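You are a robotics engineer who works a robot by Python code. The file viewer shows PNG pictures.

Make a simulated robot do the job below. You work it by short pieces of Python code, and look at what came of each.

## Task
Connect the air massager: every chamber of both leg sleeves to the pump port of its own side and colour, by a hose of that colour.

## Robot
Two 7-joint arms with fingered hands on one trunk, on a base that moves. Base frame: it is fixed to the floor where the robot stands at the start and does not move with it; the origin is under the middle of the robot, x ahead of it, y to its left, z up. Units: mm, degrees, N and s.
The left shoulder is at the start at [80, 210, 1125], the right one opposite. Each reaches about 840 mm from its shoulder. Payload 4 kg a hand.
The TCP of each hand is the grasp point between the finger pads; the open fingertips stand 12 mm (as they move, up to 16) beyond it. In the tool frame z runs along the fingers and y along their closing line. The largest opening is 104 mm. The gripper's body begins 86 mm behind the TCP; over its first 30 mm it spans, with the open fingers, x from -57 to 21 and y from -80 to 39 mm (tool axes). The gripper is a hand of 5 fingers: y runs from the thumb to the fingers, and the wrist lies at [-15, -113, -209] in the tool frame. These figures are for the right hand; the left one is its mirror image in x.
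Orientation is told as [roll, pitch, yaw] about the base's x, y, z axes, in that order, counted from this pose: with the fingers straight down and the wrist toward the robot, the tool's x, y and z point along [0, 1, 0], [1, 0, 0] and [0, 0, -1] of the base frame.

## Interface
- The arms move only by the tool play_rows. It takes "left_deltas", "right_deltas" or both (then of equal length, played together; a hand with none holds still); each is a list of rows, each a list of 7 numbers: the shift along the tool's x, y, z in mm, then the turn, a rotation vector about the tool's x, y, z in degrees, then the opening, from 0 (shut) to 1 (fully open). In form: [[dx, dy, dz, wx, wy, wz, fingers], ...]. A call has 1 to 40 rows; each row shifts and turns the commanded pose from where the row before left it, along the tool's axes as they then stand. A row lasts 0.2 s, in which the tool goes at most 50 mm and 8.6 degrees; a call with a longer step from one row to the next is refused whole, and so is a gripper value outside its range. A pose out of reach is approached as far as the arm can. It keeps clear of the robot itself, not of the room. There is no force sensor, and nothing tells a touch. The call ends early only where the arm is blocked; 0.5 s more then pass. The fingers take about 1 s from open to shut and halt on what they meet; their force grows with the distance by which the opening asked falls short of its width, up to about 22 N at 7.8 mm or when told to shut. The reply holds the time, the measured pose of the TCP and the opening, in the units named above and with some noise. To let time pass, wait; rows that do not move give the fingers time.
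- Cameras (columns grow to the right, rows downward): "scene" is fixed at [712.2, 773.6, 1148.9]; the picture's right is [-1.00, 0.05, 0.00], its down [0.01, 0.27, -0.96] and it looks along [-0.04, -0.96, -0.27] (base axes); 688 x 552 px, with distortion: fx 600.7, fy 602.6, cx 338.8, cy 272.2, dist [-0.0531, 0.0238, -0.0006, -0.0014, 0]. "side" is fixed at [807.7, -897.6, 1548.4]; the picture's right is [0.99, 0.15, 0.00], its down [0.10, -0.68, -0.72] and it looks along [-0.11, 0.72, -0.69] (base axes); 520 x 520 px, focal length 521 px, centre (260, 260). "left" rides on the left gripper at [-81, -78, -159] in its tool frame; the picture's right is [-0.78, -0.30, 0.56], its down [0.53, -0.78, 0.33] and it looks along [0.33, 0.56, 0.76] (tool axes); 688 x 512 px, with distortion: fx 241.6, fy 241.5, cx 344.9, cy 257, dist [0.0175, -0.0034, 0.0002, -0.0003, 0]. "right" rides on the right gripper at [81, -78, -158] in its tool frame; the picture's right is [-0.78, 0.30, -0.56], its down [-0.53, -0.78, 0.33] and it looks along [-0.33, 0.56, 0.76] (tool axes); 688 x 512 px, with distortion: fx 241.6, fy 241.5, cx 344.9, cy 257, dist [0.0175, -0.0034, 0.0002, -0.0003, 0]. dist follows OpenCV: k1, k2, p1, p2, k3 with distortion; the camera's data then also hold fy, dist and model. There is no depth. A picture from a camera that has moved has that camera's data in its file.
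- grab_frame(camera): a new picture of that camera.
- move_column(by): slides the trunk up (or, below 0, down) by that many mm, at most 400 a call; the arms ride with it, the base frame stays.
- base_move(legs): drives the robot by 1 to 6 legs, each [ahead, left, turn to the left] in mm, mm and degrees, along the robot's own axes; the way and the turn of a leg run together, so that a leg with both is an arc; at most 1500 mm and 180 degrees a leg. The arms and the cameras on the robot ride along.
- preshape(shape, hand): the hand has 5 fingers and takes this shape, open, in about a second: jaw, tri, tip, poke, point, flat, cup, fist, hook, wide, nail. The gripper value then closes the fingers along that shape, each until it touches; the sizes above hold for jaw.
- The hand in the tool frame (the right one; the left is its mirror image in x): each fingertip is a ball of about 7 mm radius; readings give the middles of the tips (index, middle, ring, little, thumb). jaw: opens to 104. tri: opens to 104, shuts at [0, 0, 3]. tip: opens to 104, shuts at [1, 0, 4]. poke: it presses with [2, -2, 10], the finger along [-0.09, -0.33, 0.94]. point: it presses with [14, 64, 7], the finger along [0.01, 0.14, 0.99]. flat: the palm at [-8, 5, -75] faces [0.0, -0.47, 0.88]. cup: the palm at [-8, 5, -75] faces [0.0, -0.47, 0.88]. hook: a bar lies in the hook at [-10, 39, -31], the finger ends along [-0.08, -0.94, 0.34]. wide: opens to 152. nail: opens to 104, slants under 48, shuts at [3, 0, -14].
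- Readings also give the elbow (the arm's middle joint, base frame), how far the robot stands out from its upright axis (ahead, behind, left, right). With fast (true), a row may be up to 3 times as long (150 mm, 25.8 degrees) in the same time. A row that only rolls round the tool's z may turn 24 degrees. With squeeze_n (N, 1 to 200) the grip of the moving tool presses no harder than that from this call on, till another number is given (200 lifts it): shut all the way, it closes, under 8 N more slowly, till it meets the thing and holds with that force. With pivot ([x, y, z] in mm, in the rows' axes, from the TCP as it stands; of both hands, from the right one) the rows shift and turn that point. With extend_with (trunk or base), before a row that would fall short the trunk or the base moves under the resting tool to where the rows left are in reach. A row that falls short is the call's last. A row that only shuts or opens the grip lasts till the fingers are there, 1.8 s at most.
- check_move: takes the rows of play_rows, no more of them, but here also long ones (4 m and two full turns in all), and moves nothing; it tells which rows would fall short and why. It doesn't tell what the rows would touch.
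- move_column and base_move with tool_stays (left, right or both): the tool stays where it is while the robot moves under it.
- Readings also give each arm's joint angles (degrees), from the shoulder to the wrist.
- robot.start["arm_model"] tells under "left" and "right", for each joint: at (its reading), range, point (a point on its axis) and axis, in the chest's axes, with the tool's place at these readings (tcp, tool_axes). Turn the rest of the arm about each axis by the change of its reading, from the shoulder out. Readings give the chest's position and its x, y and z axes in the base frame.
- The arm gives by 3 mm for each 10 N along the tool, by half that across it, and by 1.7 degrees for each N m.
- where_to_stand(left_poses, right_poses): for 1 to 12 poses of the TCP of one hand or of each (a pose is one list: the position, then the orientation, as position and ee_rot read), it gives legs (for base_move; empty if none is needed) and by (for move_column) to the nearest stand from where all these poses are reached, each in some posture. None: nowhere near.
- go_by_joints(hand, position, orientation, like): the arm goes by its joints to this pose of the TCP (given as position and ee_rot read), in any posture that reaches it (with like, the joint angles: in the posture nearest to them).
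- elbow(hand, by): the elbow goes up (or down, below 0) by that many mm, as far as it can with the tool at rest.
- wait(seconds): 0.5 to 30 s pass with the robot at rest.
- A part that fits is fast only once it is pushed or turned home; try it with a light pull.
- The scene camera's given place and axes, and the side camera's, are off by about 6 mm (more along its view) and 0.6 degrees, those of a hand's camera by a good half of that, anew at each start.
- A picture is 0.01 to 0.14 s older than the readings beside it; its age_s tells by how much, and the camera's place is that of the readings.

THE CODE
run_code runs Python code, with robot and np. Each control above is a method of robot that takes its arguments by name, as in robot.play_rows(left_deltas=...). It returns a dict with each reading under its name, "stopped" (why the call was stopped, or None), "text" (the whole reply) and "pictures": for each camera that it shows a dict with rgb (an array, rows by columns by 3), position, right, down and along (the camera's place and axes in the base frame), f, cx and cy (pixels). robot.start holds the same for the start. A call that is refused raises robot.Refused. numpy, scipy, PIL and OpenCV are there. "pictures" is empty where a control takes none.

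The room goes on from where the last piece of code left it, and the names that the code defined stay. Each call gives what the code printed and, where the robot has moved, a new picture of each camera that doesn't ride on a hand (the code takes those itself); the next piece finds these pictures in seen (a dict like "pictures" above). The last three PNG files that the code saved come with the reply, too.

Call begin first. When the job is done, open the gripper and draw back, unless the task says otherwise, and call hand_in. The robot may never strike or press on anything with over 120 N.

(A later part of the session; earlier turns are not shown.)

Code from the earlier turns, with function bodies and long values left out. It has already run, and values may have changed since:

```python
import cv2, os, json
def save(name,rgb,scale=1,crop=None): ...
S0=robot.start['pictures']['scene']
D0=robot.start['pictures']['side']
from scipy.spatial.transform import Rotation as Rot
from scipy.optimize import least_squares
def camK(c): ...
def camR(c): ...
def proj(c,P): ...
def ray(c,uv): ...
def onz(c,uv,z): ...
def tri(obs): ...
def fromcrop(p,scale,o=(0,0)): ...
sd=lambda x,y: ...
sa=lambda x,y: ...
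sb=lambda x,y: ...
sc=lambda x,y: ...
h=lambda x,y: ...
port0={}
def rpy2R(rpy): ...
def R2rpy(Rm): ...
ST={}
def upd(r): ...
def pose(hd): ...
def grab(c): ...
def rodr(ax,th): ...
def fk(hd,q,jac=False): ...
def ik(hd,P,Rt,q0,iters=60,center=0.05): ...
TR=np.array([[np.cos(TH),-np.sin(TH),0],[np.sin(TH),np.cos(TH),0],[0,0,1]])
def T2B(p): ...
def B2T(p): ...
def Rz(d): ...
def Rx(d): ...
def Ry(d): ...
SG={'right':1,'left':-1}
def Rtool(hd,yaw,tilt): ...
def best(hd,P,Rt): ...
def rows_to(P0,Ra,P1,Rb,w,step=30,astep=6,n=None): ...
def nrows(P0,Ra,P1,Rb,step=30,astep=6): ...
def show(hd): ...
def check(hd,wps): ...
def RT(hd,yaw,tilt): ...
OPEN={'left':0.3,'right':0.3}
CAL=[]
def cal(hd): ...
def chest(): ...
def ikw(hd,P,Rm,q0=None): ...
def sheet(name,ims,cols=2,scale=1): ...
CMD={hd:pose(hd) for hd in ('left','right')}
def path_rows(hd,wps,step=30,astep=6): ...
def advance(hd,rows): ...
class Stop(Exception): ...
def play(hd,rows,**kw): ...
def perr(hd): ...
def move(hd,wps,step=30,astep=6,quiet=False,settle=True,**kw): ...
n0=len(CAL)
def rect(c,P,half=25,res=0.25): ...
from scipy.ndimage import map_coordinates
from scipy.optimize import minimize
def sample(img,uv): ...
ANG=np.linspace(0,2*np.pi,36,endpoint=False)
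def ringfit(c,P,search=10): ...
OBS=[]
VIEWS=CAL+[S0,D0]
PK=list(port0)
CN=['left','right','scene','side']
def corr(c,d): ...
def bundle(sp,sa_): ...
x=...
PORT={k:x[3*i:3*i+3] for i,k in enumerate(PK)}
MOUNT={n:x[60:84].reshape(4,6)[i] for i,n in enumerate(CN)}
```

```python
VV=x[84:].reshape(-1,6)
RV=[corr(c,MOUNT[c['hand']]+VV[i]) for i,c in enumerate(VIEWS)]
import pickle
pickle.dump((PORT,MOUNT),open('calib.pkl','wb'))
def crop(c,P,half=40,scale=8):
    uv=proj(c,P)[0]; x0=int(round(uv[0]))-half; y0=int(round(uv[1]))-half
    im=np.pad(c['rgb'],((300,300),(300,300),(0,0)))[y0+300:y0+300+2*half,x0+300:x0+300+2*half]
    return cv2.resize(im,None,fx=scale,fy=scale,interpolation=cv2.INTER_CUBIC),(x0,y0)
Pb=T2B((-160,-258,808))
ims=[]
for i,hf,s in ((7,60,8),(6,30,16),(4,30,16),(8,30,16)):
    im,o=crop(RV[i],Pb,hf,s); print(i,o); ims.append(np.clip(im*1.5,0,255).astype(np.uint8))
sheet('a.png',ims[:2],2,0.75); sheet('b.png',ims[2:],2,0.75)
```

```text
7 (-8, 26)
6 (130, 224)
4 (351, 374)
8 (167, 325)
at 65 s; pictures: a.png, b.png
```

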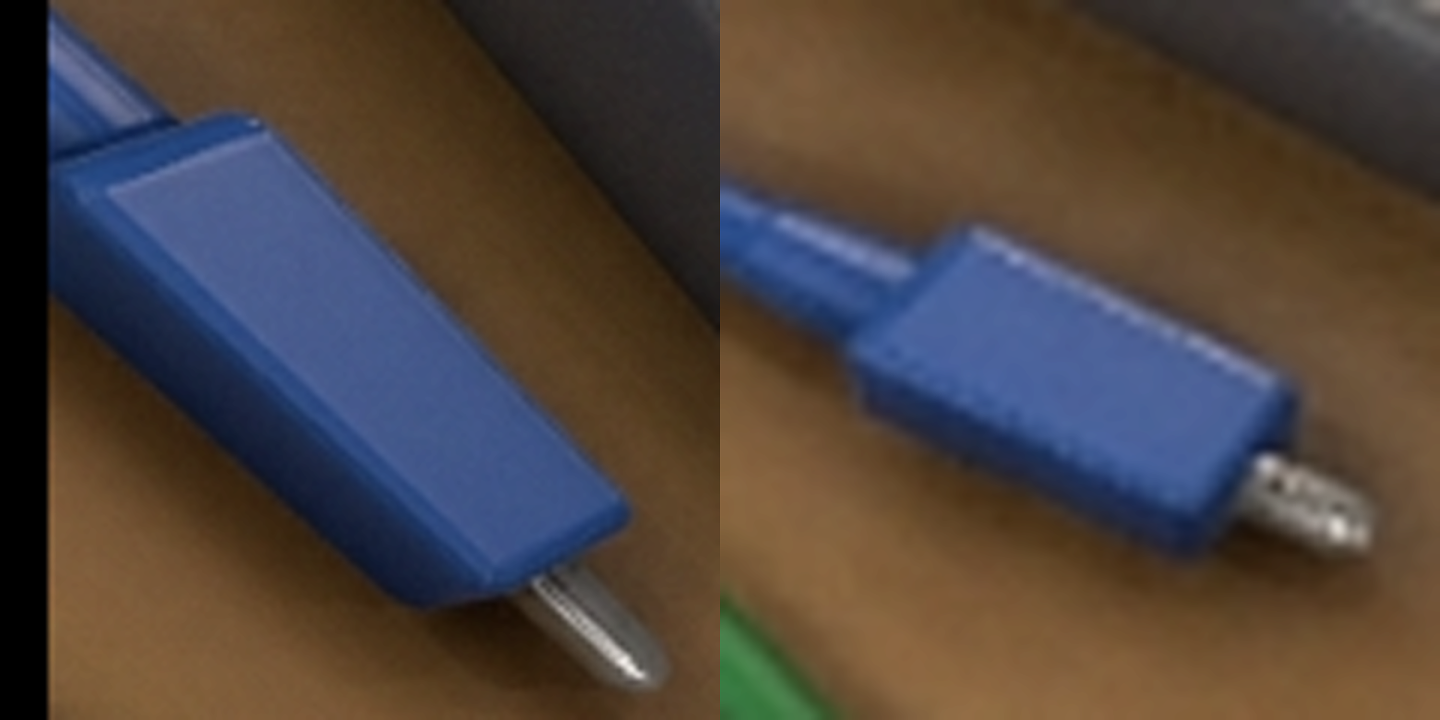

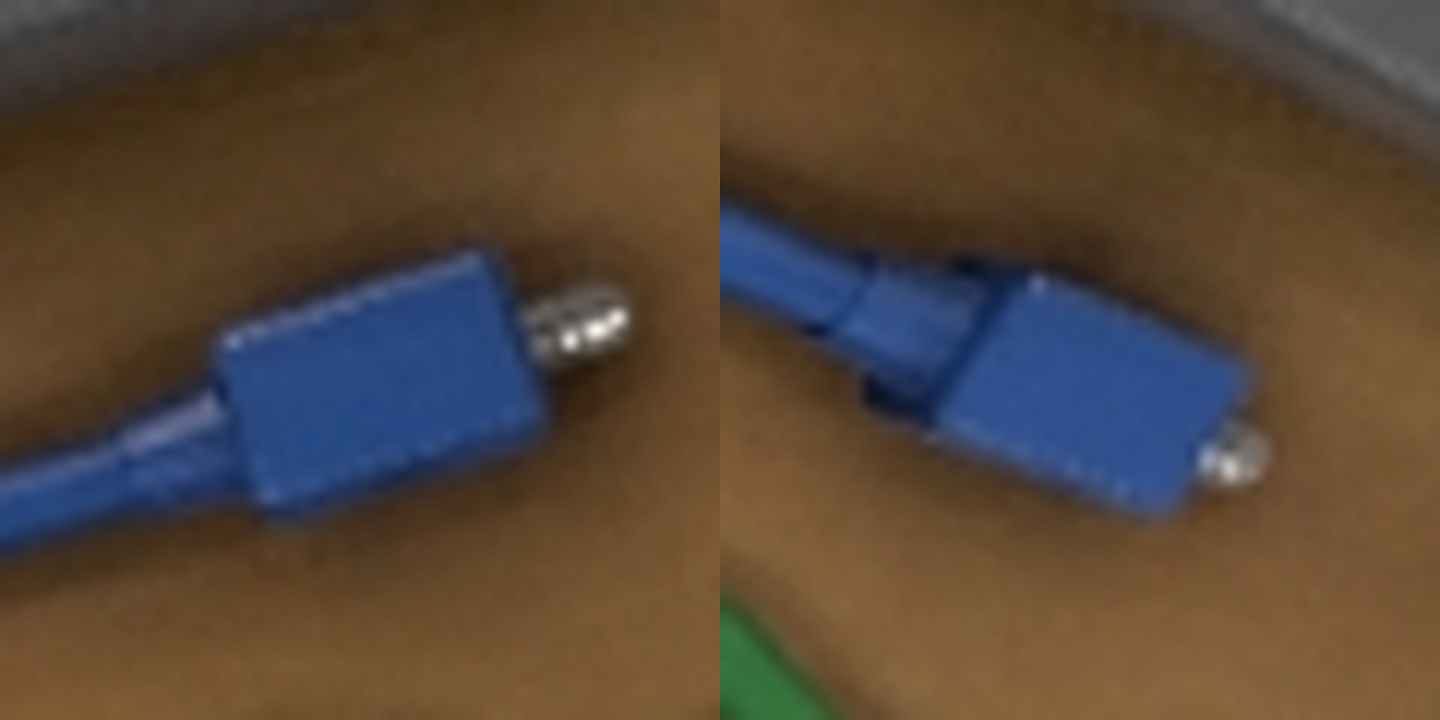

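```python
from scipy.spatial import ConvexHull
DIM=dict(L=28.,W=15.,H=15.,rr=1.3,nl=12.,nr=2.4,sl=11.,s0=4.6,s1=3.7)
# plug frame: origin body centre, z towards nipple, y = pinch direction, x third
SPH=np.array([[np.cos(a)*np.cos(b),np.sin(a)*np.cos(b),np.sin(b)] for a in np.linspace(0,2*np.pi,12,endpoint=False) for b in (-1.05,-.52,0,.52,1.05)]+[[0,0,1],[0,0,-1]])
CIR=np.stack([np.cos(ANG[::2]),np.sin(ANG[::2]),0*ANG[::2]],1)
def parts(D):
    hs=np.array([D['H']/2,D['W']/2,D['L']/2])-D['rr']
    cs=np.array([[a,b,c] for a in(-1,1) for b in(-1,1) for c in(-1,1)])
    box=np.concatenate([cc*hs+D['rr']*SPH[(SPH*cc>=-1e-6).all(1)] for cc in cs])
    nip=np.r_[CIR*D['nr']+[0,0,D['L']/2],SPH[SPH[:,2]>=0]*D['nr']+[0,0,D['L']/2+D['nl']-D['nr']]]
    st=np.r_[CIR*D['s0']+[0,0,-D['L']/2],CIR*D['s1']+[0,0,-D['L']/2-D['sl']]]
    return box,nip,st
def hulls(c,P,Rm,D=None):
    out=[]
    for pts in (parts(D) if D else PARTS):
        W=P+pts@Rm.T; uv=proj(c,W); hh=ConvexHull(uv); out.append((uv[hh.vertices],hh.equations,pts[hh.vertices]))
    return out
PARTS=parts(DIM)
def inside(eq,uv): return (uv@eq[:,:2].T+eq[:,2]).max(1)
def contour(c,P,Rm,D=None,ds=1.0):
    # returns list of (model point, normal, part)
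    Hs=hulls(c,P,Rm,D); out=[]
    for k,(uv,eq,mp) in enumerate(Hs):
        n=len(uv); seg=np.roll(uv,-1,0)-uv; ln=np.linalg.norm(seg,axis=1); cum=np.r_[0,np.cumsum(ln)]
        s=np.arange(ds/2,cum[-1],ds); i=np.clip(np.searchsorted(cum,s)-1,0,n-1); t=((s-cum[i])/ln[i])[:,None]
        p=uv[i]+t*seg[i]; m=mp[i]+t*(np.roll(mp,-1,0)[i]-mp[i]); nr=np.c_[seg[i,1],-seg[i,0]]/ln[i,None]
        ok=np.ones(len(p),bool)
        for j in range(3):
            if j!=k: ok&=inside(Hs[j][1],p)>0.7
        if k==2:
            ok&=m[:,2]>-(D or DIM)['L']/2-(D or DIM)['sl']+0.5
        out.append((m[ok],nr[ok],np.full(ok.sum(),k),p[ok]))
    return [np.concatenate([o[j] for o in out]) for j in range(4)]
def overlay(c,P,Rm,D=None,half=None,size=480,gain=None,extra=None,at=None):
    at=P if at is None else at
    dist=(at-c['position'])@camR(c)[2]
    if half is None: half=int(max(14,36*c['f']/dist))
    s=size/(2*half); im,o=crop(c,at,half,s); im=im.astype(float)
    if gain is None: gain=min(2.2,max(1,230/np.percentile(im,99)))
    im=np.clip(im*gain,0,255).astype(np.uint8).copy()
    tp=lambda uv:((np.array(uv)-o+0.5)*s-0.5)
    if P is not None and Rm is not None:
        m,nr,k,p=contour(c,P,Rm,D,ds=5/s)
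        for q in tp(p): cv2.circle(im,(int(round(q[0])),int(round(q[1]))),1,(255,0,255),-1)
    for e in (extra or []):
        q=tp(proj(c,e)[0]); cv2.drawMarker(im,(int(round(q[0])),int(round(q[1]))),(0,255,255),cv2.MARKER_CROSS,9,1)
    return im[:size,:size]
def Rflat(yaw):  # nipple direction at yaw (base frame), lying flat
    z=np.array([np.cos(np.radians(yaw)),np.sin(np.radians(yaw)),0]); xx=np.array([0,0,1.]); return np.stack([xx,np.cross(z,xx),z],1)
def edges(c,P,Rm,D=None,rng=2.5):
    m,nr,k,p=contour(c,P,Rm,D)
    img=np.sqrt(c['rgb'].astype(np.float32))
    t=np.arange(-rng,rng+.01,0.25)
    a=sample(img,p[:,None]+(t[None,:,None]+0.6)*nr[:,None]); b=sample(img,p[:,None]+(t[None,:,None]-0.6)*nr[:,None])
    d=a-b; lum=d.mean(2,keepdims=True); g=np.sqrt(((d-lum)**2).sum(2)+np.where(k==1,1,0.15)[:,None]*3*lum[...,0]**2)
    j=np.clip((g*np.exp(-0.5*(t/rng)**2)).argmax(1),1,len(t)-2); ii=np.arange(len(p))
    w=g**4*(np.abs(t[None]-t[j][:,None])<=0.76); tt=(w*t).sum(1)/w.sum(1)
    H,W=img.shape[:2]; ok=(p.min(1)>3)&(p[:,0]<W-4)&(p[:,1]<H-4)
    return m[ok],nr[ok],k[ok],(p+tt[:,None]*nr)[ok],g[ii,j][ok]
P=tri([(RV[7],fromcrop((320,360),6,(-8,26))),(RV[6],fromcrop((350,390),12,(130,224))),(RV[4],fromcrop((380,385),12,(351,374)))])[0]; print(B2T(P))
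yaw=14.7-90; vs=[RV[i] for i in (7,6,4,8,2,5)]
names=['L','W','H','nl','nr']; v=np.r_[P,yaw,[DIM[n] for n in names]]
for it in range(8):
    D=dict(DIM,**dict(zip(names,v[4:]))); E=[edges(c,v[:3],Rflat(v[3]),D,rng=5 if it<2 else 2) for c in vs[:4]]
    def res(u):
        r=[]
        for c,(m,nr,k,q,g) in zip(vs,E):
            m2=m.copy(); b=k==0
            m2[b]=m[b]*np.array([u[6]/v[6],u[5]/v[5],u[4]/v[4]])
            b=k==1; m2[b,:2]*=u[8]/v[8]; m2[b,2]=u[4]/2+(m[b,2]-v[4]/2)*u[7]/v[7]
            r.append((((proj(c,u[:3]+m2@Rflat(u[3]).T)-q)*nr).sum(1))[k<2])
        return np.concatenate(r)
    v=least_squares(res,v,loss='cauchy',f_scale=0.4).x
print(B2T(v[:3]),v[3:])
D=dict(DIM,**dict(zip(names,v[4:])))
sheet('a.png',[overlay(c,v[:3],Rflat(v[3]),D) for c in vs],3)
```

```text
[-161.79 -257.81  807.31]
[-161.75 -258.5   807.01] [-75.23  25.61  13.63  13.43  12.24   0.45]
at 65 s; pictures: a.png
```

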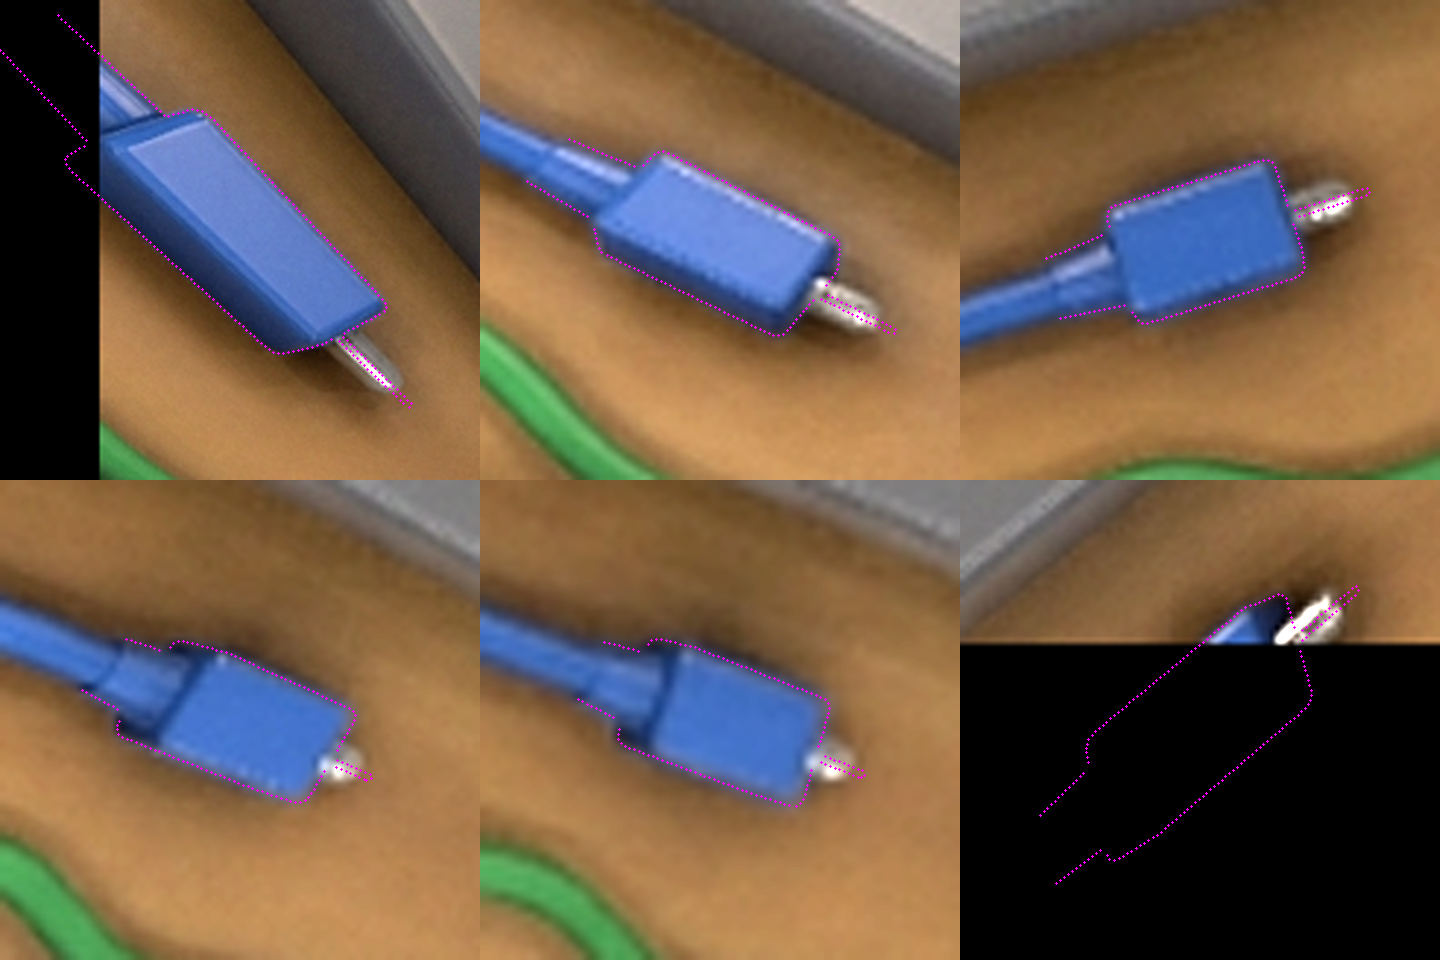

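```python
DIM=dict(L=25.8,W=13.7,H=13.7,rr=1.3,nl=10.,nr=2.3,sl=10.,s0=4.0,s1=3.3); PARTS=parts(DIM)
def topview(c,z,xr=(-450,150),yr=(-560,560),res=1.0):
    xs=np.arange(xr[1],xr[0],-res); ys=np.arange(yr[1],yr[0],-res); Y,X=np.meshgrid(ys,xs)
    pts=T2B(np.stack([X.ravel(),Y.ravel(),np.full(X.size,z)],1))
    Xc=(pts-c['position'])@camR(c).T; bad=(Xc[:,2]<10)|(np.hypot(Xc[:,0],Xc[:,1])>1.9*Xc[:,2])
    uv=proj(c,pts).astype(np.float32); uv[bad]=-10
    im=cv2.remap(c['rgb'],uv[:,0].reshape(X.shape),uv[:,1].reshape(X.shape),cv2.INTER_CUBIC)
    im=np.clip(im*1.3,0,255).astype(np.uint8)
    for y in range(-600,601,100):
        u=int((yr[1]-y)/res); cv2.line(im,(u,0),(u,8),(0,255,255),1); cv2.putText(im,str(y),(u-12,20),0,0.4,(0,255,255),1)
    for xx in range(-500,201,100):
        u=int((xr[1]-xx)/res); cv2.line(im,(0,u),(8,u),(0,255,255),1); cv2.putText(im,str(xx),(10,u+4),0,0.4,(0,255,255),1)
    return im
SC,SD=RV[16],RV[17]
PL={'y1L':(107,294),'y2L':(128,189),'w2L':(165,251),'r2L':(205,197),'b2L':(214,122),'g2L':(246,186),'w1L':(310,329),'r1L':(302,182),'g1L':(373,293),'b1L':(367,169),
'y1R':(131,1069),'y2R':(165,807),'w2R':(226,967),'r2R':(241,835),'b2R':(289,659),'g2R':(355,799),'w1R':(465,1164),'r1R':(453,790),'g1R':(560,1070),'b1R':(538,765)}
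def fitplug(views,P,Rm,mode='flat',rngs=(3,2,2,1.5,1.5),prior=None,use=(0,2),ret=False):
    P=np.array(P,float); P0,Rp=P.copy(),Rm.copy()
    for rng in rngs:
        E=[edges(c,P,Rm,None,rng) for c in views]
        def mk(u):
            if mode=='flat': return P+np.r_[u[:2],0],Rz(u[2])@Rm
            return P+u[:3],Rot.from_rotvec(np.radians(u[3:])).as_matrix()@Rm
        def res(u):
            p,r_=mk(u); r=[]
            for c,(m,nr,k,q,g) in zip(views,E):
                w=np.isin(k,use)*np.minimum(1,g/(np.percentile(g,60) if len(g) else 1))*np.where(k==2,0.5,1)
                if len(m): r.append(((proj(c,p+m@r_.T)-q)*nr).sum(1)*w)
            if prior is not None:
                r.append(0.3*((p-P0)@Rp)/prior[:3]); r.append(0.3*np.degrees(Rot.from_matrix(Rp.T@r_).as_rotvec())/prior[3:])
            return np.concatenate(r)
        o=least_squares(res,np.zeros(3 if mode=='flat' else 6),loss='cauchy',f_scale=0.4); P,Rm=mk(o.x)
    return P,Rm
PLUG={}
for k,p in PL.items():
    P=onz(SD,sd(*p),807); Rm=Rflat(14.7+(90 if k[2]=='L' else -90))
    vs=[SD]+([SC,RV[0],RV[13]] if k[2]=='L' else [RV[1]])
    vs=[c for c in vs if (lambda uv:(10<uv[0]<c['rgb'].shape[1]-10)and(10<uv[1]<c['rgb'].shape[0]-10))(proj(c,P)[0])]
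    P2,R2=fitplug(vs,P,Rm); PLUG[k]=(P2,R2); z=R2[:,2]@TR
    print(k,B2T(P2),round(np.degrees(np.arctan2(z[1],z[0])),1),(P2-P)[:2],len(vs))
save('a.png',topview(SD,803))
```

```text
y1L [-398.7  219.6  807. ] 87.7 [-0.01 -5.84] 2
y2L [-376.84  369.26  807.  ] 88.0 [-0.03 -3.66] 2
w2L [-350.12  272.36  807.  ] 90.3 [ 0.33 -5.71] 3
r2L [-312.71  349.36  807.  ] 87.9 [-0.51 -3.65] 4
b2L [-295.42  471.65  807.  ] 89.8 [-0.08 -1.92] 4
g2L [-275.7   362.54  807.  ] 91.0 [ 0.29 -2.99] 4
w1L [-244.8   154.99  807.  ] 89.2 [ 0.98 -7.4 ] 3
r1L [-227.54  363.54  807.  ] 91.3 [-0.03 -2.58] 4
g1L [-190.96  201.62  807.  ] 88.9 [-1.46 -0.79] 4
b1L [-169.07  376.09  807.  ] 89.6 [ 0.32 -3.69] 4
y1R [-400.52 -411.87  807.  ] -89.6 [-0.38  0.18] 1
y2R [-376.2  -264.79  807.  ] -89.8 [ 0.81 -4.33] 2
w2R [-349.72 -364.45  807.  ] -90.0 [ 0.15 -1.76] 2
r2R [-335.24 -286.89  807.  ] -92.2 [ 0.45 -3.13] 2
b2R [-295.21 -162.67  807.  ] -90.3 [ 0.1  -1.69] 2
g2R [-270.   -271.76  807.  ] -89.3 [-0.08 -4.55] 2
w1R [-246.6  -479.29  807.  ] -90.1 [-0.34 -2.75] 2
r1R [-213.21 -270.53  807.  ] -87.5 [ 0.11 -2.87] 2
g1R [-191.42 -437.48  807.  ] -89.5 [-0.68 -0.9 ] 2
b1R [-161.59 -258.36  807.  ] -88.5 [-0.27 -2.2 ] 2
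at 65 s; pictures: a.png
```

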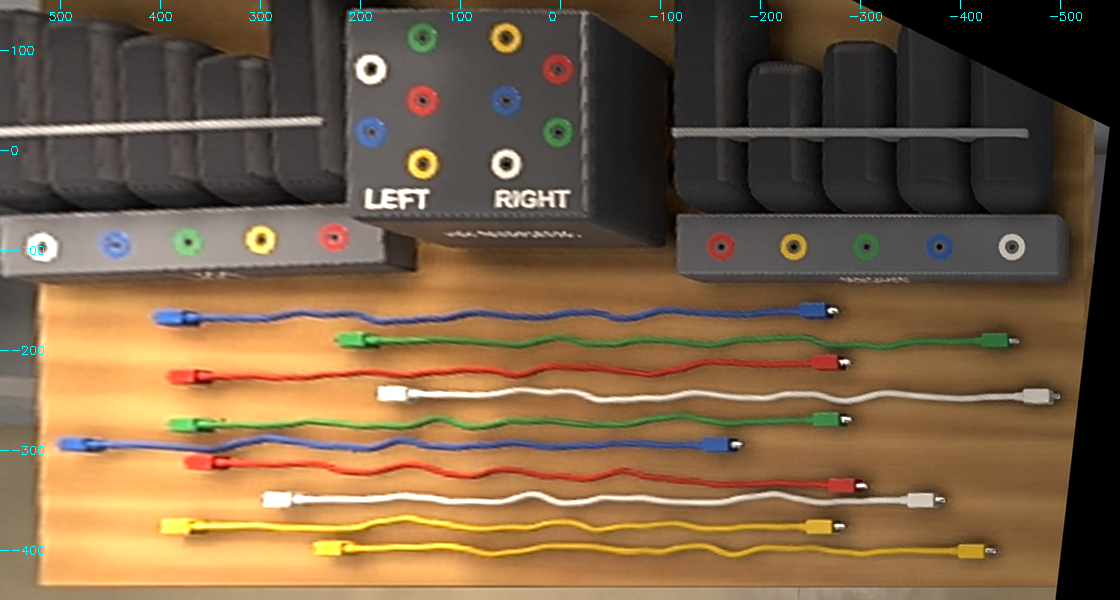

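```python
def resync():
    upd(robot.wait(seconds=0.5))
    for hd in CMD: CMD[hd]=pose(hd)
def base_to(xT,yT):
    xyh=ST['robot x, y, heading']; d=T2B((xT,yT,0))-np.array([xyh[0],xyh[1],0]); d=Rz(-xyh[2])@d
    upd(robot.base_move(legs=[[float(d[0]),float(d[1]),0.]])); resync()
    xyh=ST['robot x, y, heading']; print('base',B2T((xyh[0],xyh[1],0)),xyh[2],'chest z',ST['chest position'][2])
upd(robot.move_column(by=110)); base_to(-735,-120)
show('left');show('right')
GZ=3.5
def pickpose(hd,P,Rm,alpha=45,back=2.0,up=1.0):
    n=Rm[:,2]; yaw=np.degrees(np.arctan2(n[1],n[0]))+90*SG[hd]
    Rt=Rtool(hd,yaw,alpha); G=P-back*n+np.array([0,0,up])
    return G-GZ*Rt[:,2],Rt
for hd,k in (('right','y1R'),('left','y1L')):
    P,Rt=pickpose(hd,*PLUG[k]); print(ikw(hd,P,Rt,ST[hd+'_joint angles'])); w=[(P+[0,0,100],Rt)]
    t=check(hd,w+[(P,Rt)]); print(t[:200])
    if t.startswith('every'): move(hd,w)
```

```text
base [-739.2  -123.36    0.  ] 14.9 chest z 1233.5
left T [-206.75  203.01 1111.3 ] rpy [-0.5  0.1 14.6] w 30.0 q [ -16.   73.   53.   96.  -37. -108.  -51.] elb [-390.   -4. 1139.]
right T [-204.54 -455.71 1111.1 ] rpy [ 0.2 -0.3 14.5] w 32.1 q [ 61.  74. -54.  96.  59. -92.  20.] elb [-531. -586. 1139.]
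(array([  71.29,   47.06, -142.65,  111.19,  -21.44,  -99.83,   59.95]), np.float64(9.540281258081788e-14), np.float64(4.35126516378844), array([ 140.04, -430.87, -191.55]))
every row is in reach
right fingertips at the last pose, as now bent (base frame): [[688.0, -547.0, 807.0], [655.0, -525.0, 849.0], [654.0, -531.0, 866.0], [654.0, -534.0, 879.0], [645.0, -558.0, 808.
right T [-401.31 -406.57  908.4 ] rpy [-45.    0.2  15.1] w 32.1 q [  68.   53. -132.  128.  -15. -112.   50.] elb [-579. -566. 1062.]
  err [ 0.95 -0.6   2.07] [ 0.05 -0.19 -0.04]
(array([-36.08, -30.8 ,  17.69, 112.57, -45.52, -61.74,  19.36]), np.float64(1.4271676935931636e-13), np.float64(34.425380556406935), array([ -63.19,  306.43, -248.34]))
every row is in reach
left fingertips at the last pose, as now bent (base frame): [[532.0, 61.0, 808.0], [513.0, 27.0, 850.0], [509.0, 31.0, 868.0], [507.0, 34.0, 880.0], [488.0, 51.0, 808.0]]
left T [-398.33  216.77  910.3 ] rpy [45.   0.2 12.3] w 30.0 q [-61. -36.  38. 130. -32. -82.  13.] elb [-760.  249.  999.]
  err [-0.11 -1.73  0.17] [ 0.04 -0.2   0.09]
at 75 s; pictures: scene, side
```

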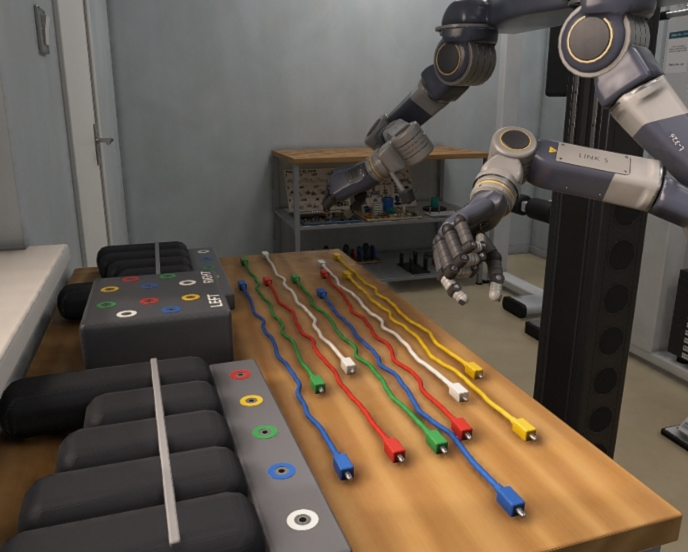

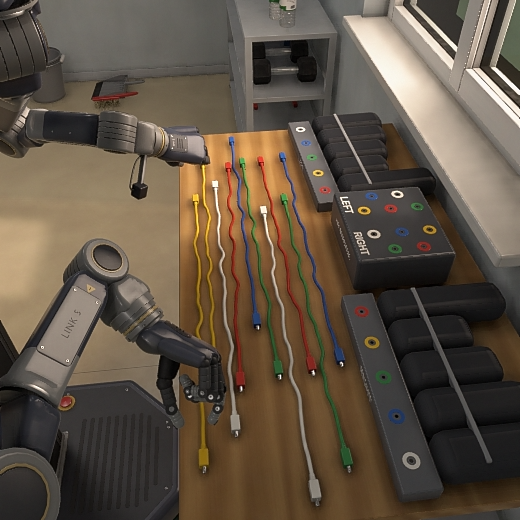

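```python
def look(hd):
    c=corr(grab(hd),MOUNT[hd]); c['hand']=hd
    if hd in CMD: c['pose']=pose(hd)
    return c
def fixed(n):
    c=dict(SC if n=='scene' else SD); c['rgb']=grab(n)['rgb']; return c
def goto(hd,P,Rt,tol=0.4,n=2,**kw):
    # move, then trim on the readings
    move(hd,[(P,Rt)],quiet=True,**kw)
    for i in range(n):
        p,r_=pose(hd); e=P-p; dR=Rt@r_.T
        if np.linalg.norm(e)<tol and np.degrees(Rot.from_matrix(dR).magnitude())<0.6: break
        move(hd,[(CMD[hd][0]+e,dR@CMD[hd][1])],quiet=True)
    return P-pose(hd)[0]
def tips(hd):
    P,Rm=pose(hd); return P+np.array(ST[hd+'_fingertips'])@Rm.T
ims=[]
for hd,k in (('right','y1R'),('left','y1L')):
    OPEN[hd]=0.25
    P,Rt=pickpose(hd,*PLUG[k]); print(goto(hd,P+[0,0,30],Rt)); show(hd)
    c=look(hd); P2,R2=fitplug([c],*PLUG[k]); print(B2T(P2),B2T(PLUG[k][0]),R2[:,2]@TR)
    ims+=[overlay(c,P2,R2,half=40,extra=list(tips(hd)[[0,4]])),cv2.resize(c['rgb'],(645,480))]
sheet('a.png',ims,2)
```

```text
[-0.05  0.1   1.77]
right T [-400.52 -407.5   838.7 ] rpy [-44.9  -0.1  14.9] w 25.1 q [  69.   50. -140.  117.  -19. -104.   59.] elb [-584. -559. 1052.]
[-400.88 -416.    807.  ] [-400.52 -411.87  807.  ] [ 0.02 -1.    0.  ]
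[-2.11  1.27 -0.33]
left T [-397.16  213.37  840.8 ] rpy [45.  -0.2 12.5] w 24.6 q [-60. -37.  30. 118. -38. -75.  26.] elb [-764.  253. 1000.]
[-397.37  219.73  807.  ] [-398.7  219.6  807. ] [-0.04  1.    0.  ]
at 81 s; pictures: scene, side, a.png
```

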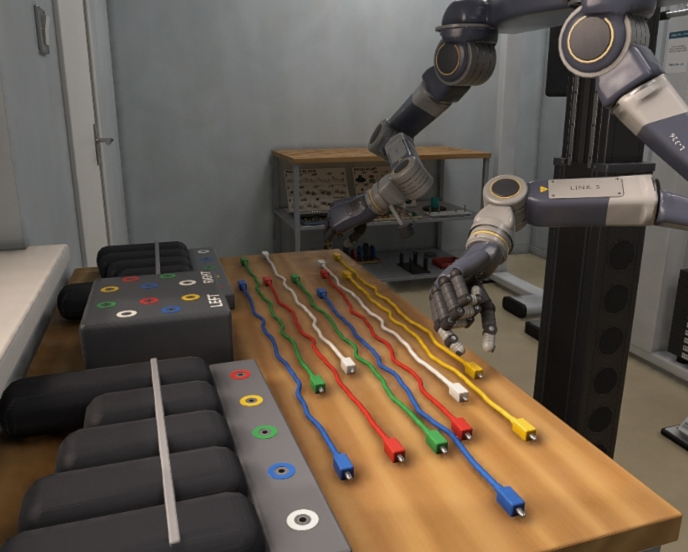

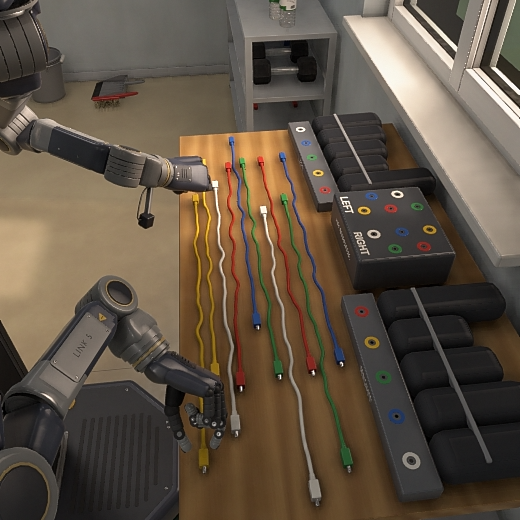

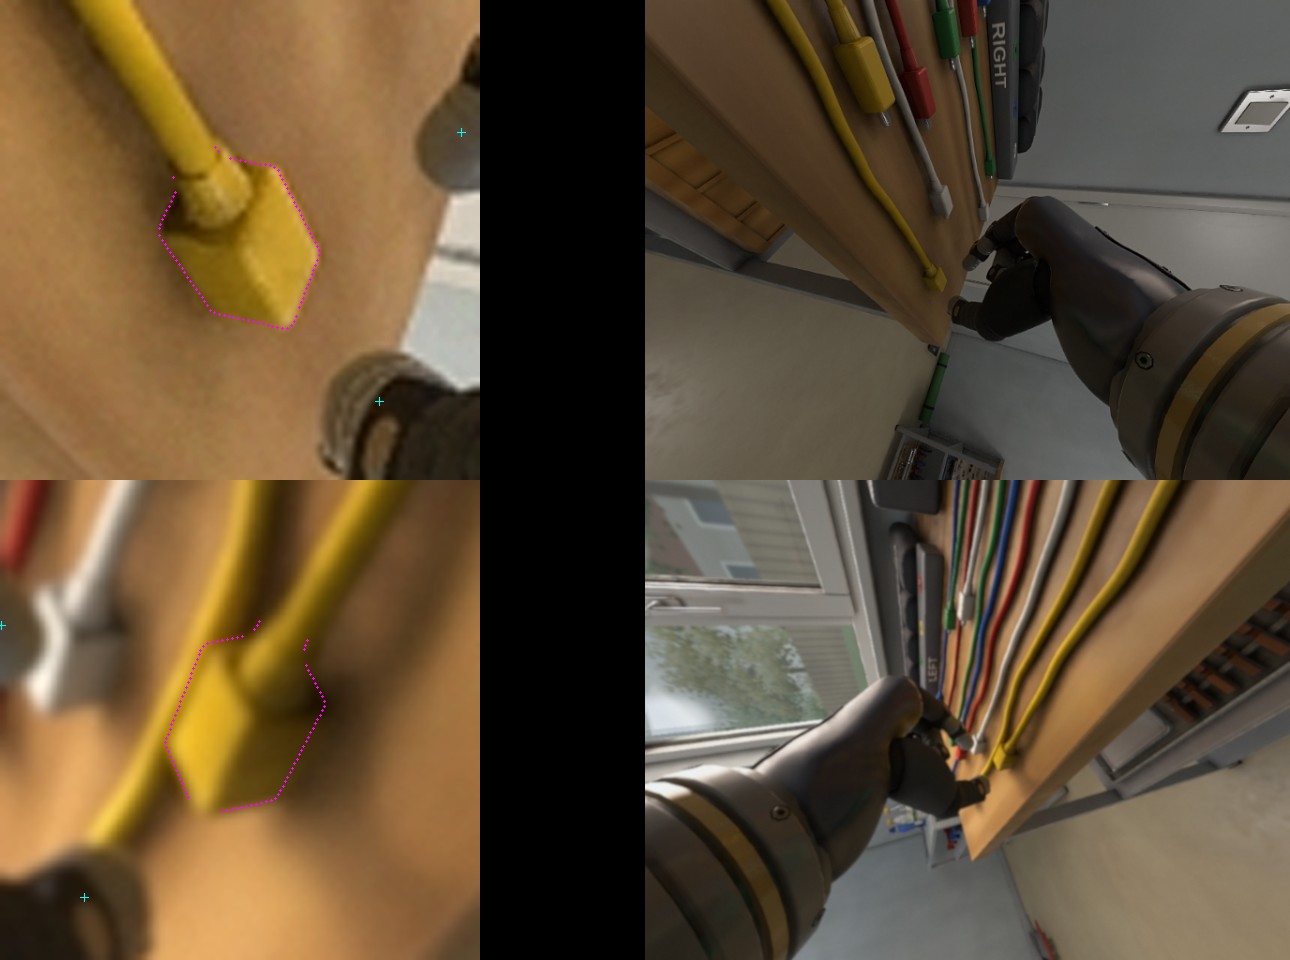

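```python
hd='left'
P0=CMD[hd][0].copy(); M0=pose(hd)[0]
print('cmd-meas',perr(hd))
for d in [(1,0,0)]*3+[(-1,0,0)]*3+[(0,1,0)]*3+[(0,-1,0)]*3+[(0,0,1)]*3+[(0,0,-1)]*3:
    move(hd,[(CMD[hd][0]+d,None)],quiet=True) if False else play(hd,path_rows(hd,[(CMD[hd][0]+d,None)]))
    a=pose(hd)[0]-M0
    upd(robot.wait(seconds=0.5))
    c=look(hd); P2,R2=fitplug([c],*PLUG['y1L'],rngs=(3,2,1.5))
    print(CMD[hd][0]-P0,a,pose(hd)[0]-M0,'plug seen',B2T(P2)[:2],ST['chest position'][2])
```

```text
cmd-meas (array([-1.54,  0.22, -1.98]), array([-0.26,  0.25, -0.03]))
[1. 0. 0.] [-1.   2.6  0.2] [-1.   2.7  0.1] plug seen [-397.23  219.99] 1232.5
[2. 0. 0.] [ 2.   0.8 -0.1] [ 2.   0.8 -0.1] plug seen [-396.47  220.19] 1232.5
[3. 0. 0.] [ 2.1  0.9 -0.5] [ 2.   0.9 -0.4] plug seen [-396.22  221.37] 1232.5
[2. 0. 0.] [ 2.1  0.9 -0.5] [ 2.   1.  -0.8] plug seen [-396.54  220.84] 1232.5
[1. 0. 0.] [ 0.8 -0.2 -0.3] [ 0.7  0.1 -0.8] plug seen [-397.78  220.91] 1232.5
[-0.  0.  0.] [-0.4 -1.6 -1.4] [-0.4 -1.4 -1.4] plug seen [-396.39  220.06] 1232.5
[-0.  1.  0.] [ 1.1  1.2 -1.9] [ 1.   1.3 -2. ] plug seen [-395.76  222.27] 1232.5
[-0.  2.  0.] [ 0.1  3.6 -1.6] [ 0.   3.6 -1.7] plug seen [-396.49  219.56] 1232.5
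[-0.  3.  0.] [ 0.1  3.6 -1.7] [ 0.1  3.5 -1.7] plug seen [-396.4   219.66] 1232.5
[-0.  2.  0.] [ 0.1  3.5 -1.7] [ 0.1  3.5 -1.7] plug seen [-396.54  219.6 ] 1232.5
[-0.  1.  0.] [-0.7  0.6 -0.8] [-0.6  0.6 -0.8] plug seen [-396.31  221.33] 1232.5
[-0.  0.  0.] [-1.2 -1.  -2.4] [-1.1 -0.9 -2.3] plug seen [-395.7   221.92] 1232.5
[-0.  0.  1.] [-1.2 -0.6 -1.7] [-1.2 -0.5 -1.7] plug seen [-395.65  221.84] 1232.5
[-0.  0.  2.] [-0.1 -0.7 -0.6] [-0.1 -0.8 -0.5] plug seen [-396.23  221.  ] 1232.5
[-0.  0.  3.] [-0.7 -1.2  0.9] [-0.6 -1.1  0.9] plug seen [-395.84  221.07] 1232.5
[-0.  0.  2.] [-0.6 -1.1  0.9] [-0.6 -1.1  0.9] plug seen [-395.82  220.9 ] 1232.5
[-0.  0.  1.] [-1.9 -1.2  1.2] [-1.9 -1.1  1.1] plug seen [-396.03  222.33] 1232.5
[-0.  0.  0.] [-0.4  0.7 -1.3] [-0.5  0.9 -1.4] plug seen [-396.02  219.85] 1232.5
at 98 s; pictures: scene, side
```

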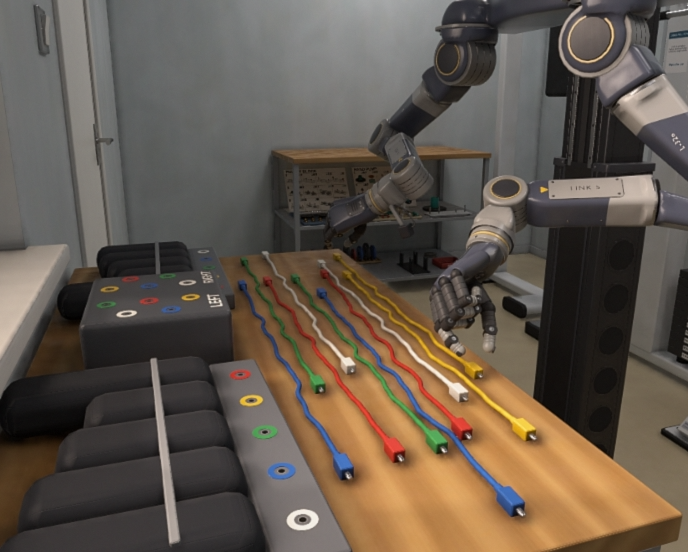

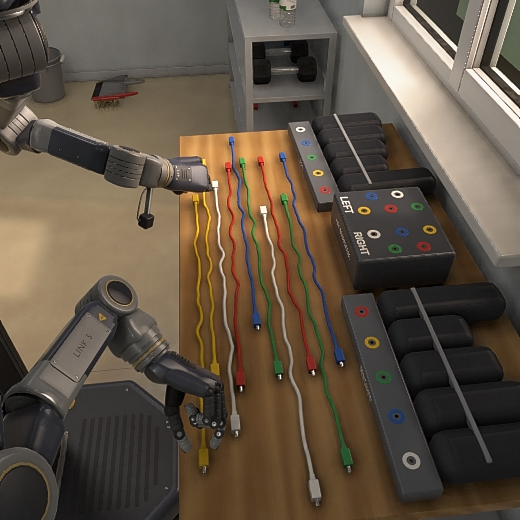

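```python
hd='left'
c0=look(hd); Pp=PLUG['y1L'][0]; uv0=proj(c0,Pp)[0]; P0=CMD[hd][0].copy()
def shift(c):
    a=cv2.cvtColor(c0['rgb'],cv2.COLOR_RGB2GRAY); b=cv2.cvtColor(c['rgb'],cv2.COLOR_RGB2GRAY)
    p,st,_=cv2.calcOpticalFlowPyrLK(a,b,np.float32([[uv0]]),None,winSize=(21,21),maxLevel=1); return p[0,0]-uv0
for d in [(.5,0,0)]*4+[(-.5,0,0)]*4+[(0,0,.5)]*4+[(0,0,-.5)]*4+[(0,0,10),(0,0,-10)]:
    play(hd,path_rows(hd,[(CMD[hd][0]+d,None)])+[[0,0,0,0,0,0,OPEN[hd]]])
    c=look(hd); dd=CMD[hd][0]-P0
    print(dd,'pred',proj(c0,Pp-dd)[0]-uv0,'seen',shift(c),'by readings',proj(c,Pp)[0]-uv0)
```

```text
[0.5 0.  0. ] pred [0.18 0.56] seen [-0.07  1.47] by readings [1.88 0.35]
[1. 0. 0.] pred [0.37 1.13] seen [0.99 2.12] by readings [2.78 1.15]
[1.5 0.  0. ] pred [0.55 1.69] seen [0.3  2.06] by readings [2.25 1.05]
[2. 0. 0.] pred [0.73 2.26] seen [-0.09  3.45] by readings [1.73 2.26]
[1.5 0.  0. ] pred [0.55 1.69] seen [0.28 3.28] by readings [1.82 2.09]
[1. 0. 0.] pred [0.37 1.13] seen [0.4  1.38] by readings [ 0.85 -0.56]
[0.5 0.  0. ] pred [0.18 0.56] seen [-0.87  0.09] by readings [ 0.29 -0.91]
[0. 0. 0.] pred [0. 0.] seen [-1.44  0.06] by readings [-0.15 -0.88]
[0.  0.  0.5] pred [ 0.53 -0.11] seen [-2.19  0.44] by readings [-0.91 -0.6 ]
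[0. 0. 1.] pred [ 1.05 -0.22] seen [-1.32  0.28] by readings [-0.56 -0.41]
[0.  0.  1.5] pred [ 1.58 -0.33] seen [ 0.9  -0.07] by readings [ 2.37 -1.64]
[0. 0. 2.] pred [ 2.1  -0.44] seen [ 0.98 -0.26] by readings [ 2.59 -1.92]
[0.  0.  1.5] pred [ 1.58 -0.33] seen [ 0.97 -0.05] by readings [ 2.17 -1.58]
[0. 0. 1.] pred [ 1.05 -0.22] seen [ 0.33 -0.19] by readings [ 1.65 -1.69]
[0.  0.  0.5] pred [ 0.53 -0.11] seen [-1.3   0.14] by readings [ 1.   -0.89]
[0. 0. 0.] pred [0. 0.] seen [-1.33 -0.08] by readings [ 1.09 -1.12]
[ 0.  0. 10.] pred [10.4  -2.18] seen [10.43 -2.31] by readings [ 9.63 -3.25]
[0. 0. 0.] pred [0. 0.] seen [-1.09 -0.19] by readings [-0.2  -1.59]
at 108 s; pictures: scene, side
```

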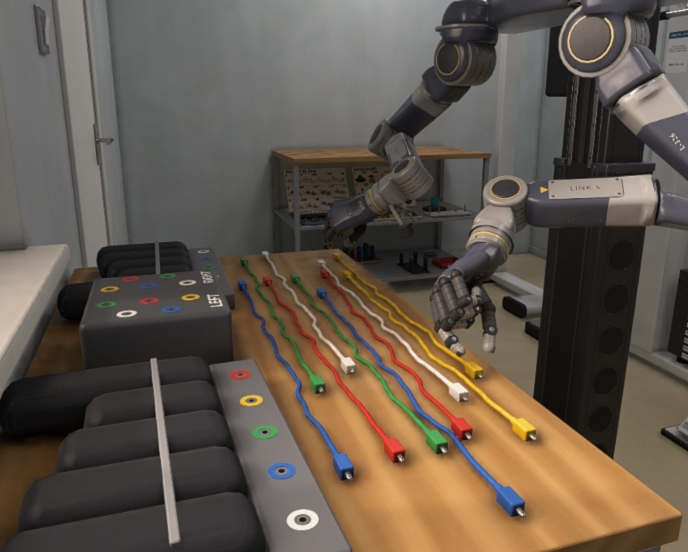

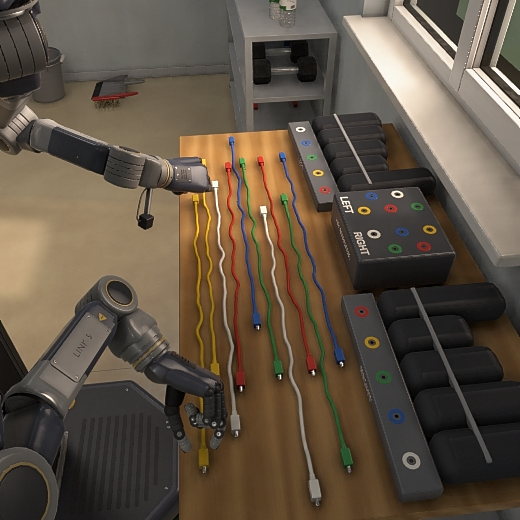

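```python
def relplug(hd,k,c=None):
    c=c or look(hd)
    P2,R2=fitplug([c],*PLUG[k],mode='full',prior=np.array([.5,.5,.5,2,.2,.2]))
    return c,P2,R2
def rel(hd,d,R1=None,**kw):
    kw.setdefault('quiet',True)
    return move(hd,[(CMD[hd][0]+np.array(d,float),R1)],**kw)
def approach(hd,k,hs=(12,0),**pk):
    for hgt in hs:
        c,P2,R2=relplug(hd,k); P,Rt=pickpose(hd,P2,PLUG[k][1],**pk)
        d=P+[0,0,hgt]-pose(hd)[0]; print(' plug',B2T(P2),'step',d@TR)
        rel(hd,d,step=10)
    c,P2,R2=relplug(hd,k); t=tips(hd)[[0,4]]
    print(' tips rel plug (up,side,along)',(t-P2)@R2, 'w',ST[hd+'_width'])
    return overlay(c,P2,R2,half=40,extra=list(t))
im=approach('right','y1R')
s=fixed('side')
sheet('a.png',[im,overlay(s,*PLUG['y1R'],half=40)],2); show('right')
```

```text
plug [-400.53 -416.86  806.57] step [ -0.02  -4.78 -16.66]
 plug [-400.24 -415.27  806.94] step [  2.58   1.27 -11.39]
 tips rel plug (up,side,along) [[  1.64 -18.2   -5.48]
 [  2.76  22.5   -5.66]] w 25.1
right T [-401.06 -408.4   811.3 ] rpy [-44.9  -0.1  15. ] w 25.1 q [  70.   48. -143.  112.  -20. -100.   62.] elb [-583. -559. 1046.]
at 110 s; pictures: scene, side, a.png
```

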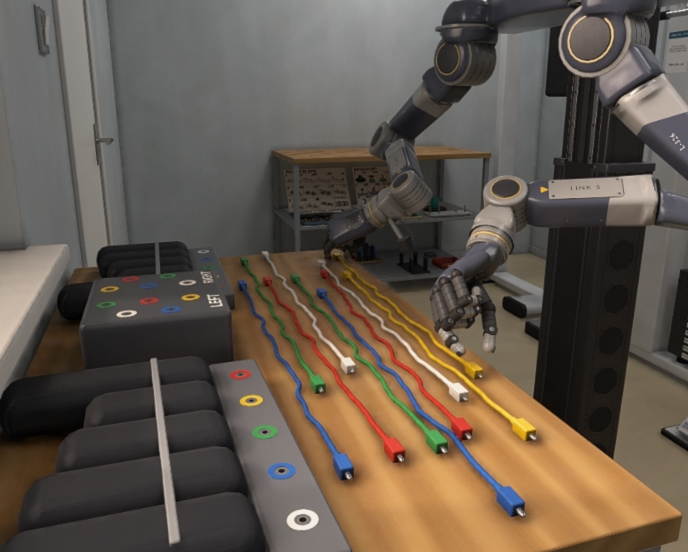

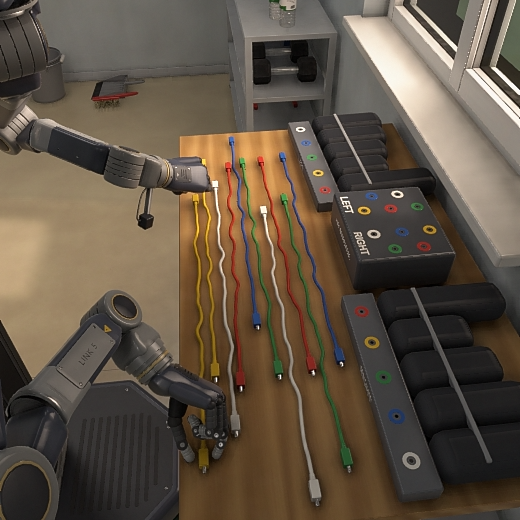

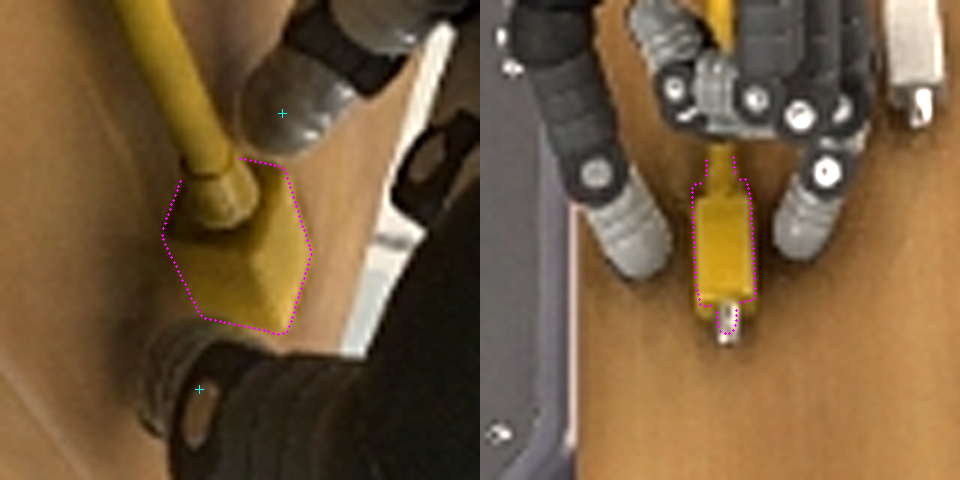

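```python
PLUG['y1R']=(T2B((-400.4,-415.6,807)),PLUG['y1R'][1])
rel('right',TR@np.array([1.8,-2.8,-0.7]))
c,P2,R2=relplug('right','y1R'); print((tips('right')[[0,4]]-P2)@R2)
def grip(hd,w,**kw):
    OPEN[hd]=w; return play(hd,[[0,0,0,0,0,0,w]]*1,**kw)
grip('right',0.0); upd(robot.wait(seconds=0.5)); print(ST['right_width'],ST['right_fingertips'])
c=look('right'); P3,R3=fitplug([c],P2,R2,mode='full',prior=np.array([1,1,1,5,5,5.]))
ims=[overlay(c,P3,R3,half=40,extra=list(tips('right')[[0,4]]))]
INH={}
def toh(hd,P,Rm,ps=None):
    p,r_=ps or pose(hd); return r_.T@(P-p),r_.T@Rm
def fromh(hd,ps=None):
    p,r_=ps or pose(hd); return p+r_@INH[hd][0],r_@INH[hd][1]
INH['right']=toh('right',P3,R3); print(INH['right'])
rel('right',(0,0,25),step=8); print(ST['right_width'])
c=look('right'); P3,R3=fitplug([c],*fromh('right'),mode='full',prior=np.array([1,1,1,5,5,5.])); print(toh('right',P3,R3))
ims+=[overlay(c,P3,R3,half=40),overlay(fixed('side'),P3,R3,half=40)]
sheet('a.png',ims,3)
```

```text
[[  1.9  -20.48  -5.56]
 [  1.6   19.74  -1.77]]
8.9 [[1.9, 12.2, 4.3], [-8.9, -2.7, -53.9], [-24.5, -8.6, -62.1], [-36.1, -8.5, -67.3], [-1.0, -10.8, 3.0]]
(array([ 0.84, -2.66,  6.37]), array([[-0.78, -0.25, -0.58],
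       [ 0.37, -0.92, -0.11],
       [-0.51, -0.3 ,  0.81]]))
9.6
(array([ 0.63, -2.83,  4.46]), array([[-0.66, -0.47, -0.59],
       [ 0.66, -0.74, -0.15],
       [-0.36, -0.49,  0.79]]))
at 114 s; pictures: scene, side, a.png
```

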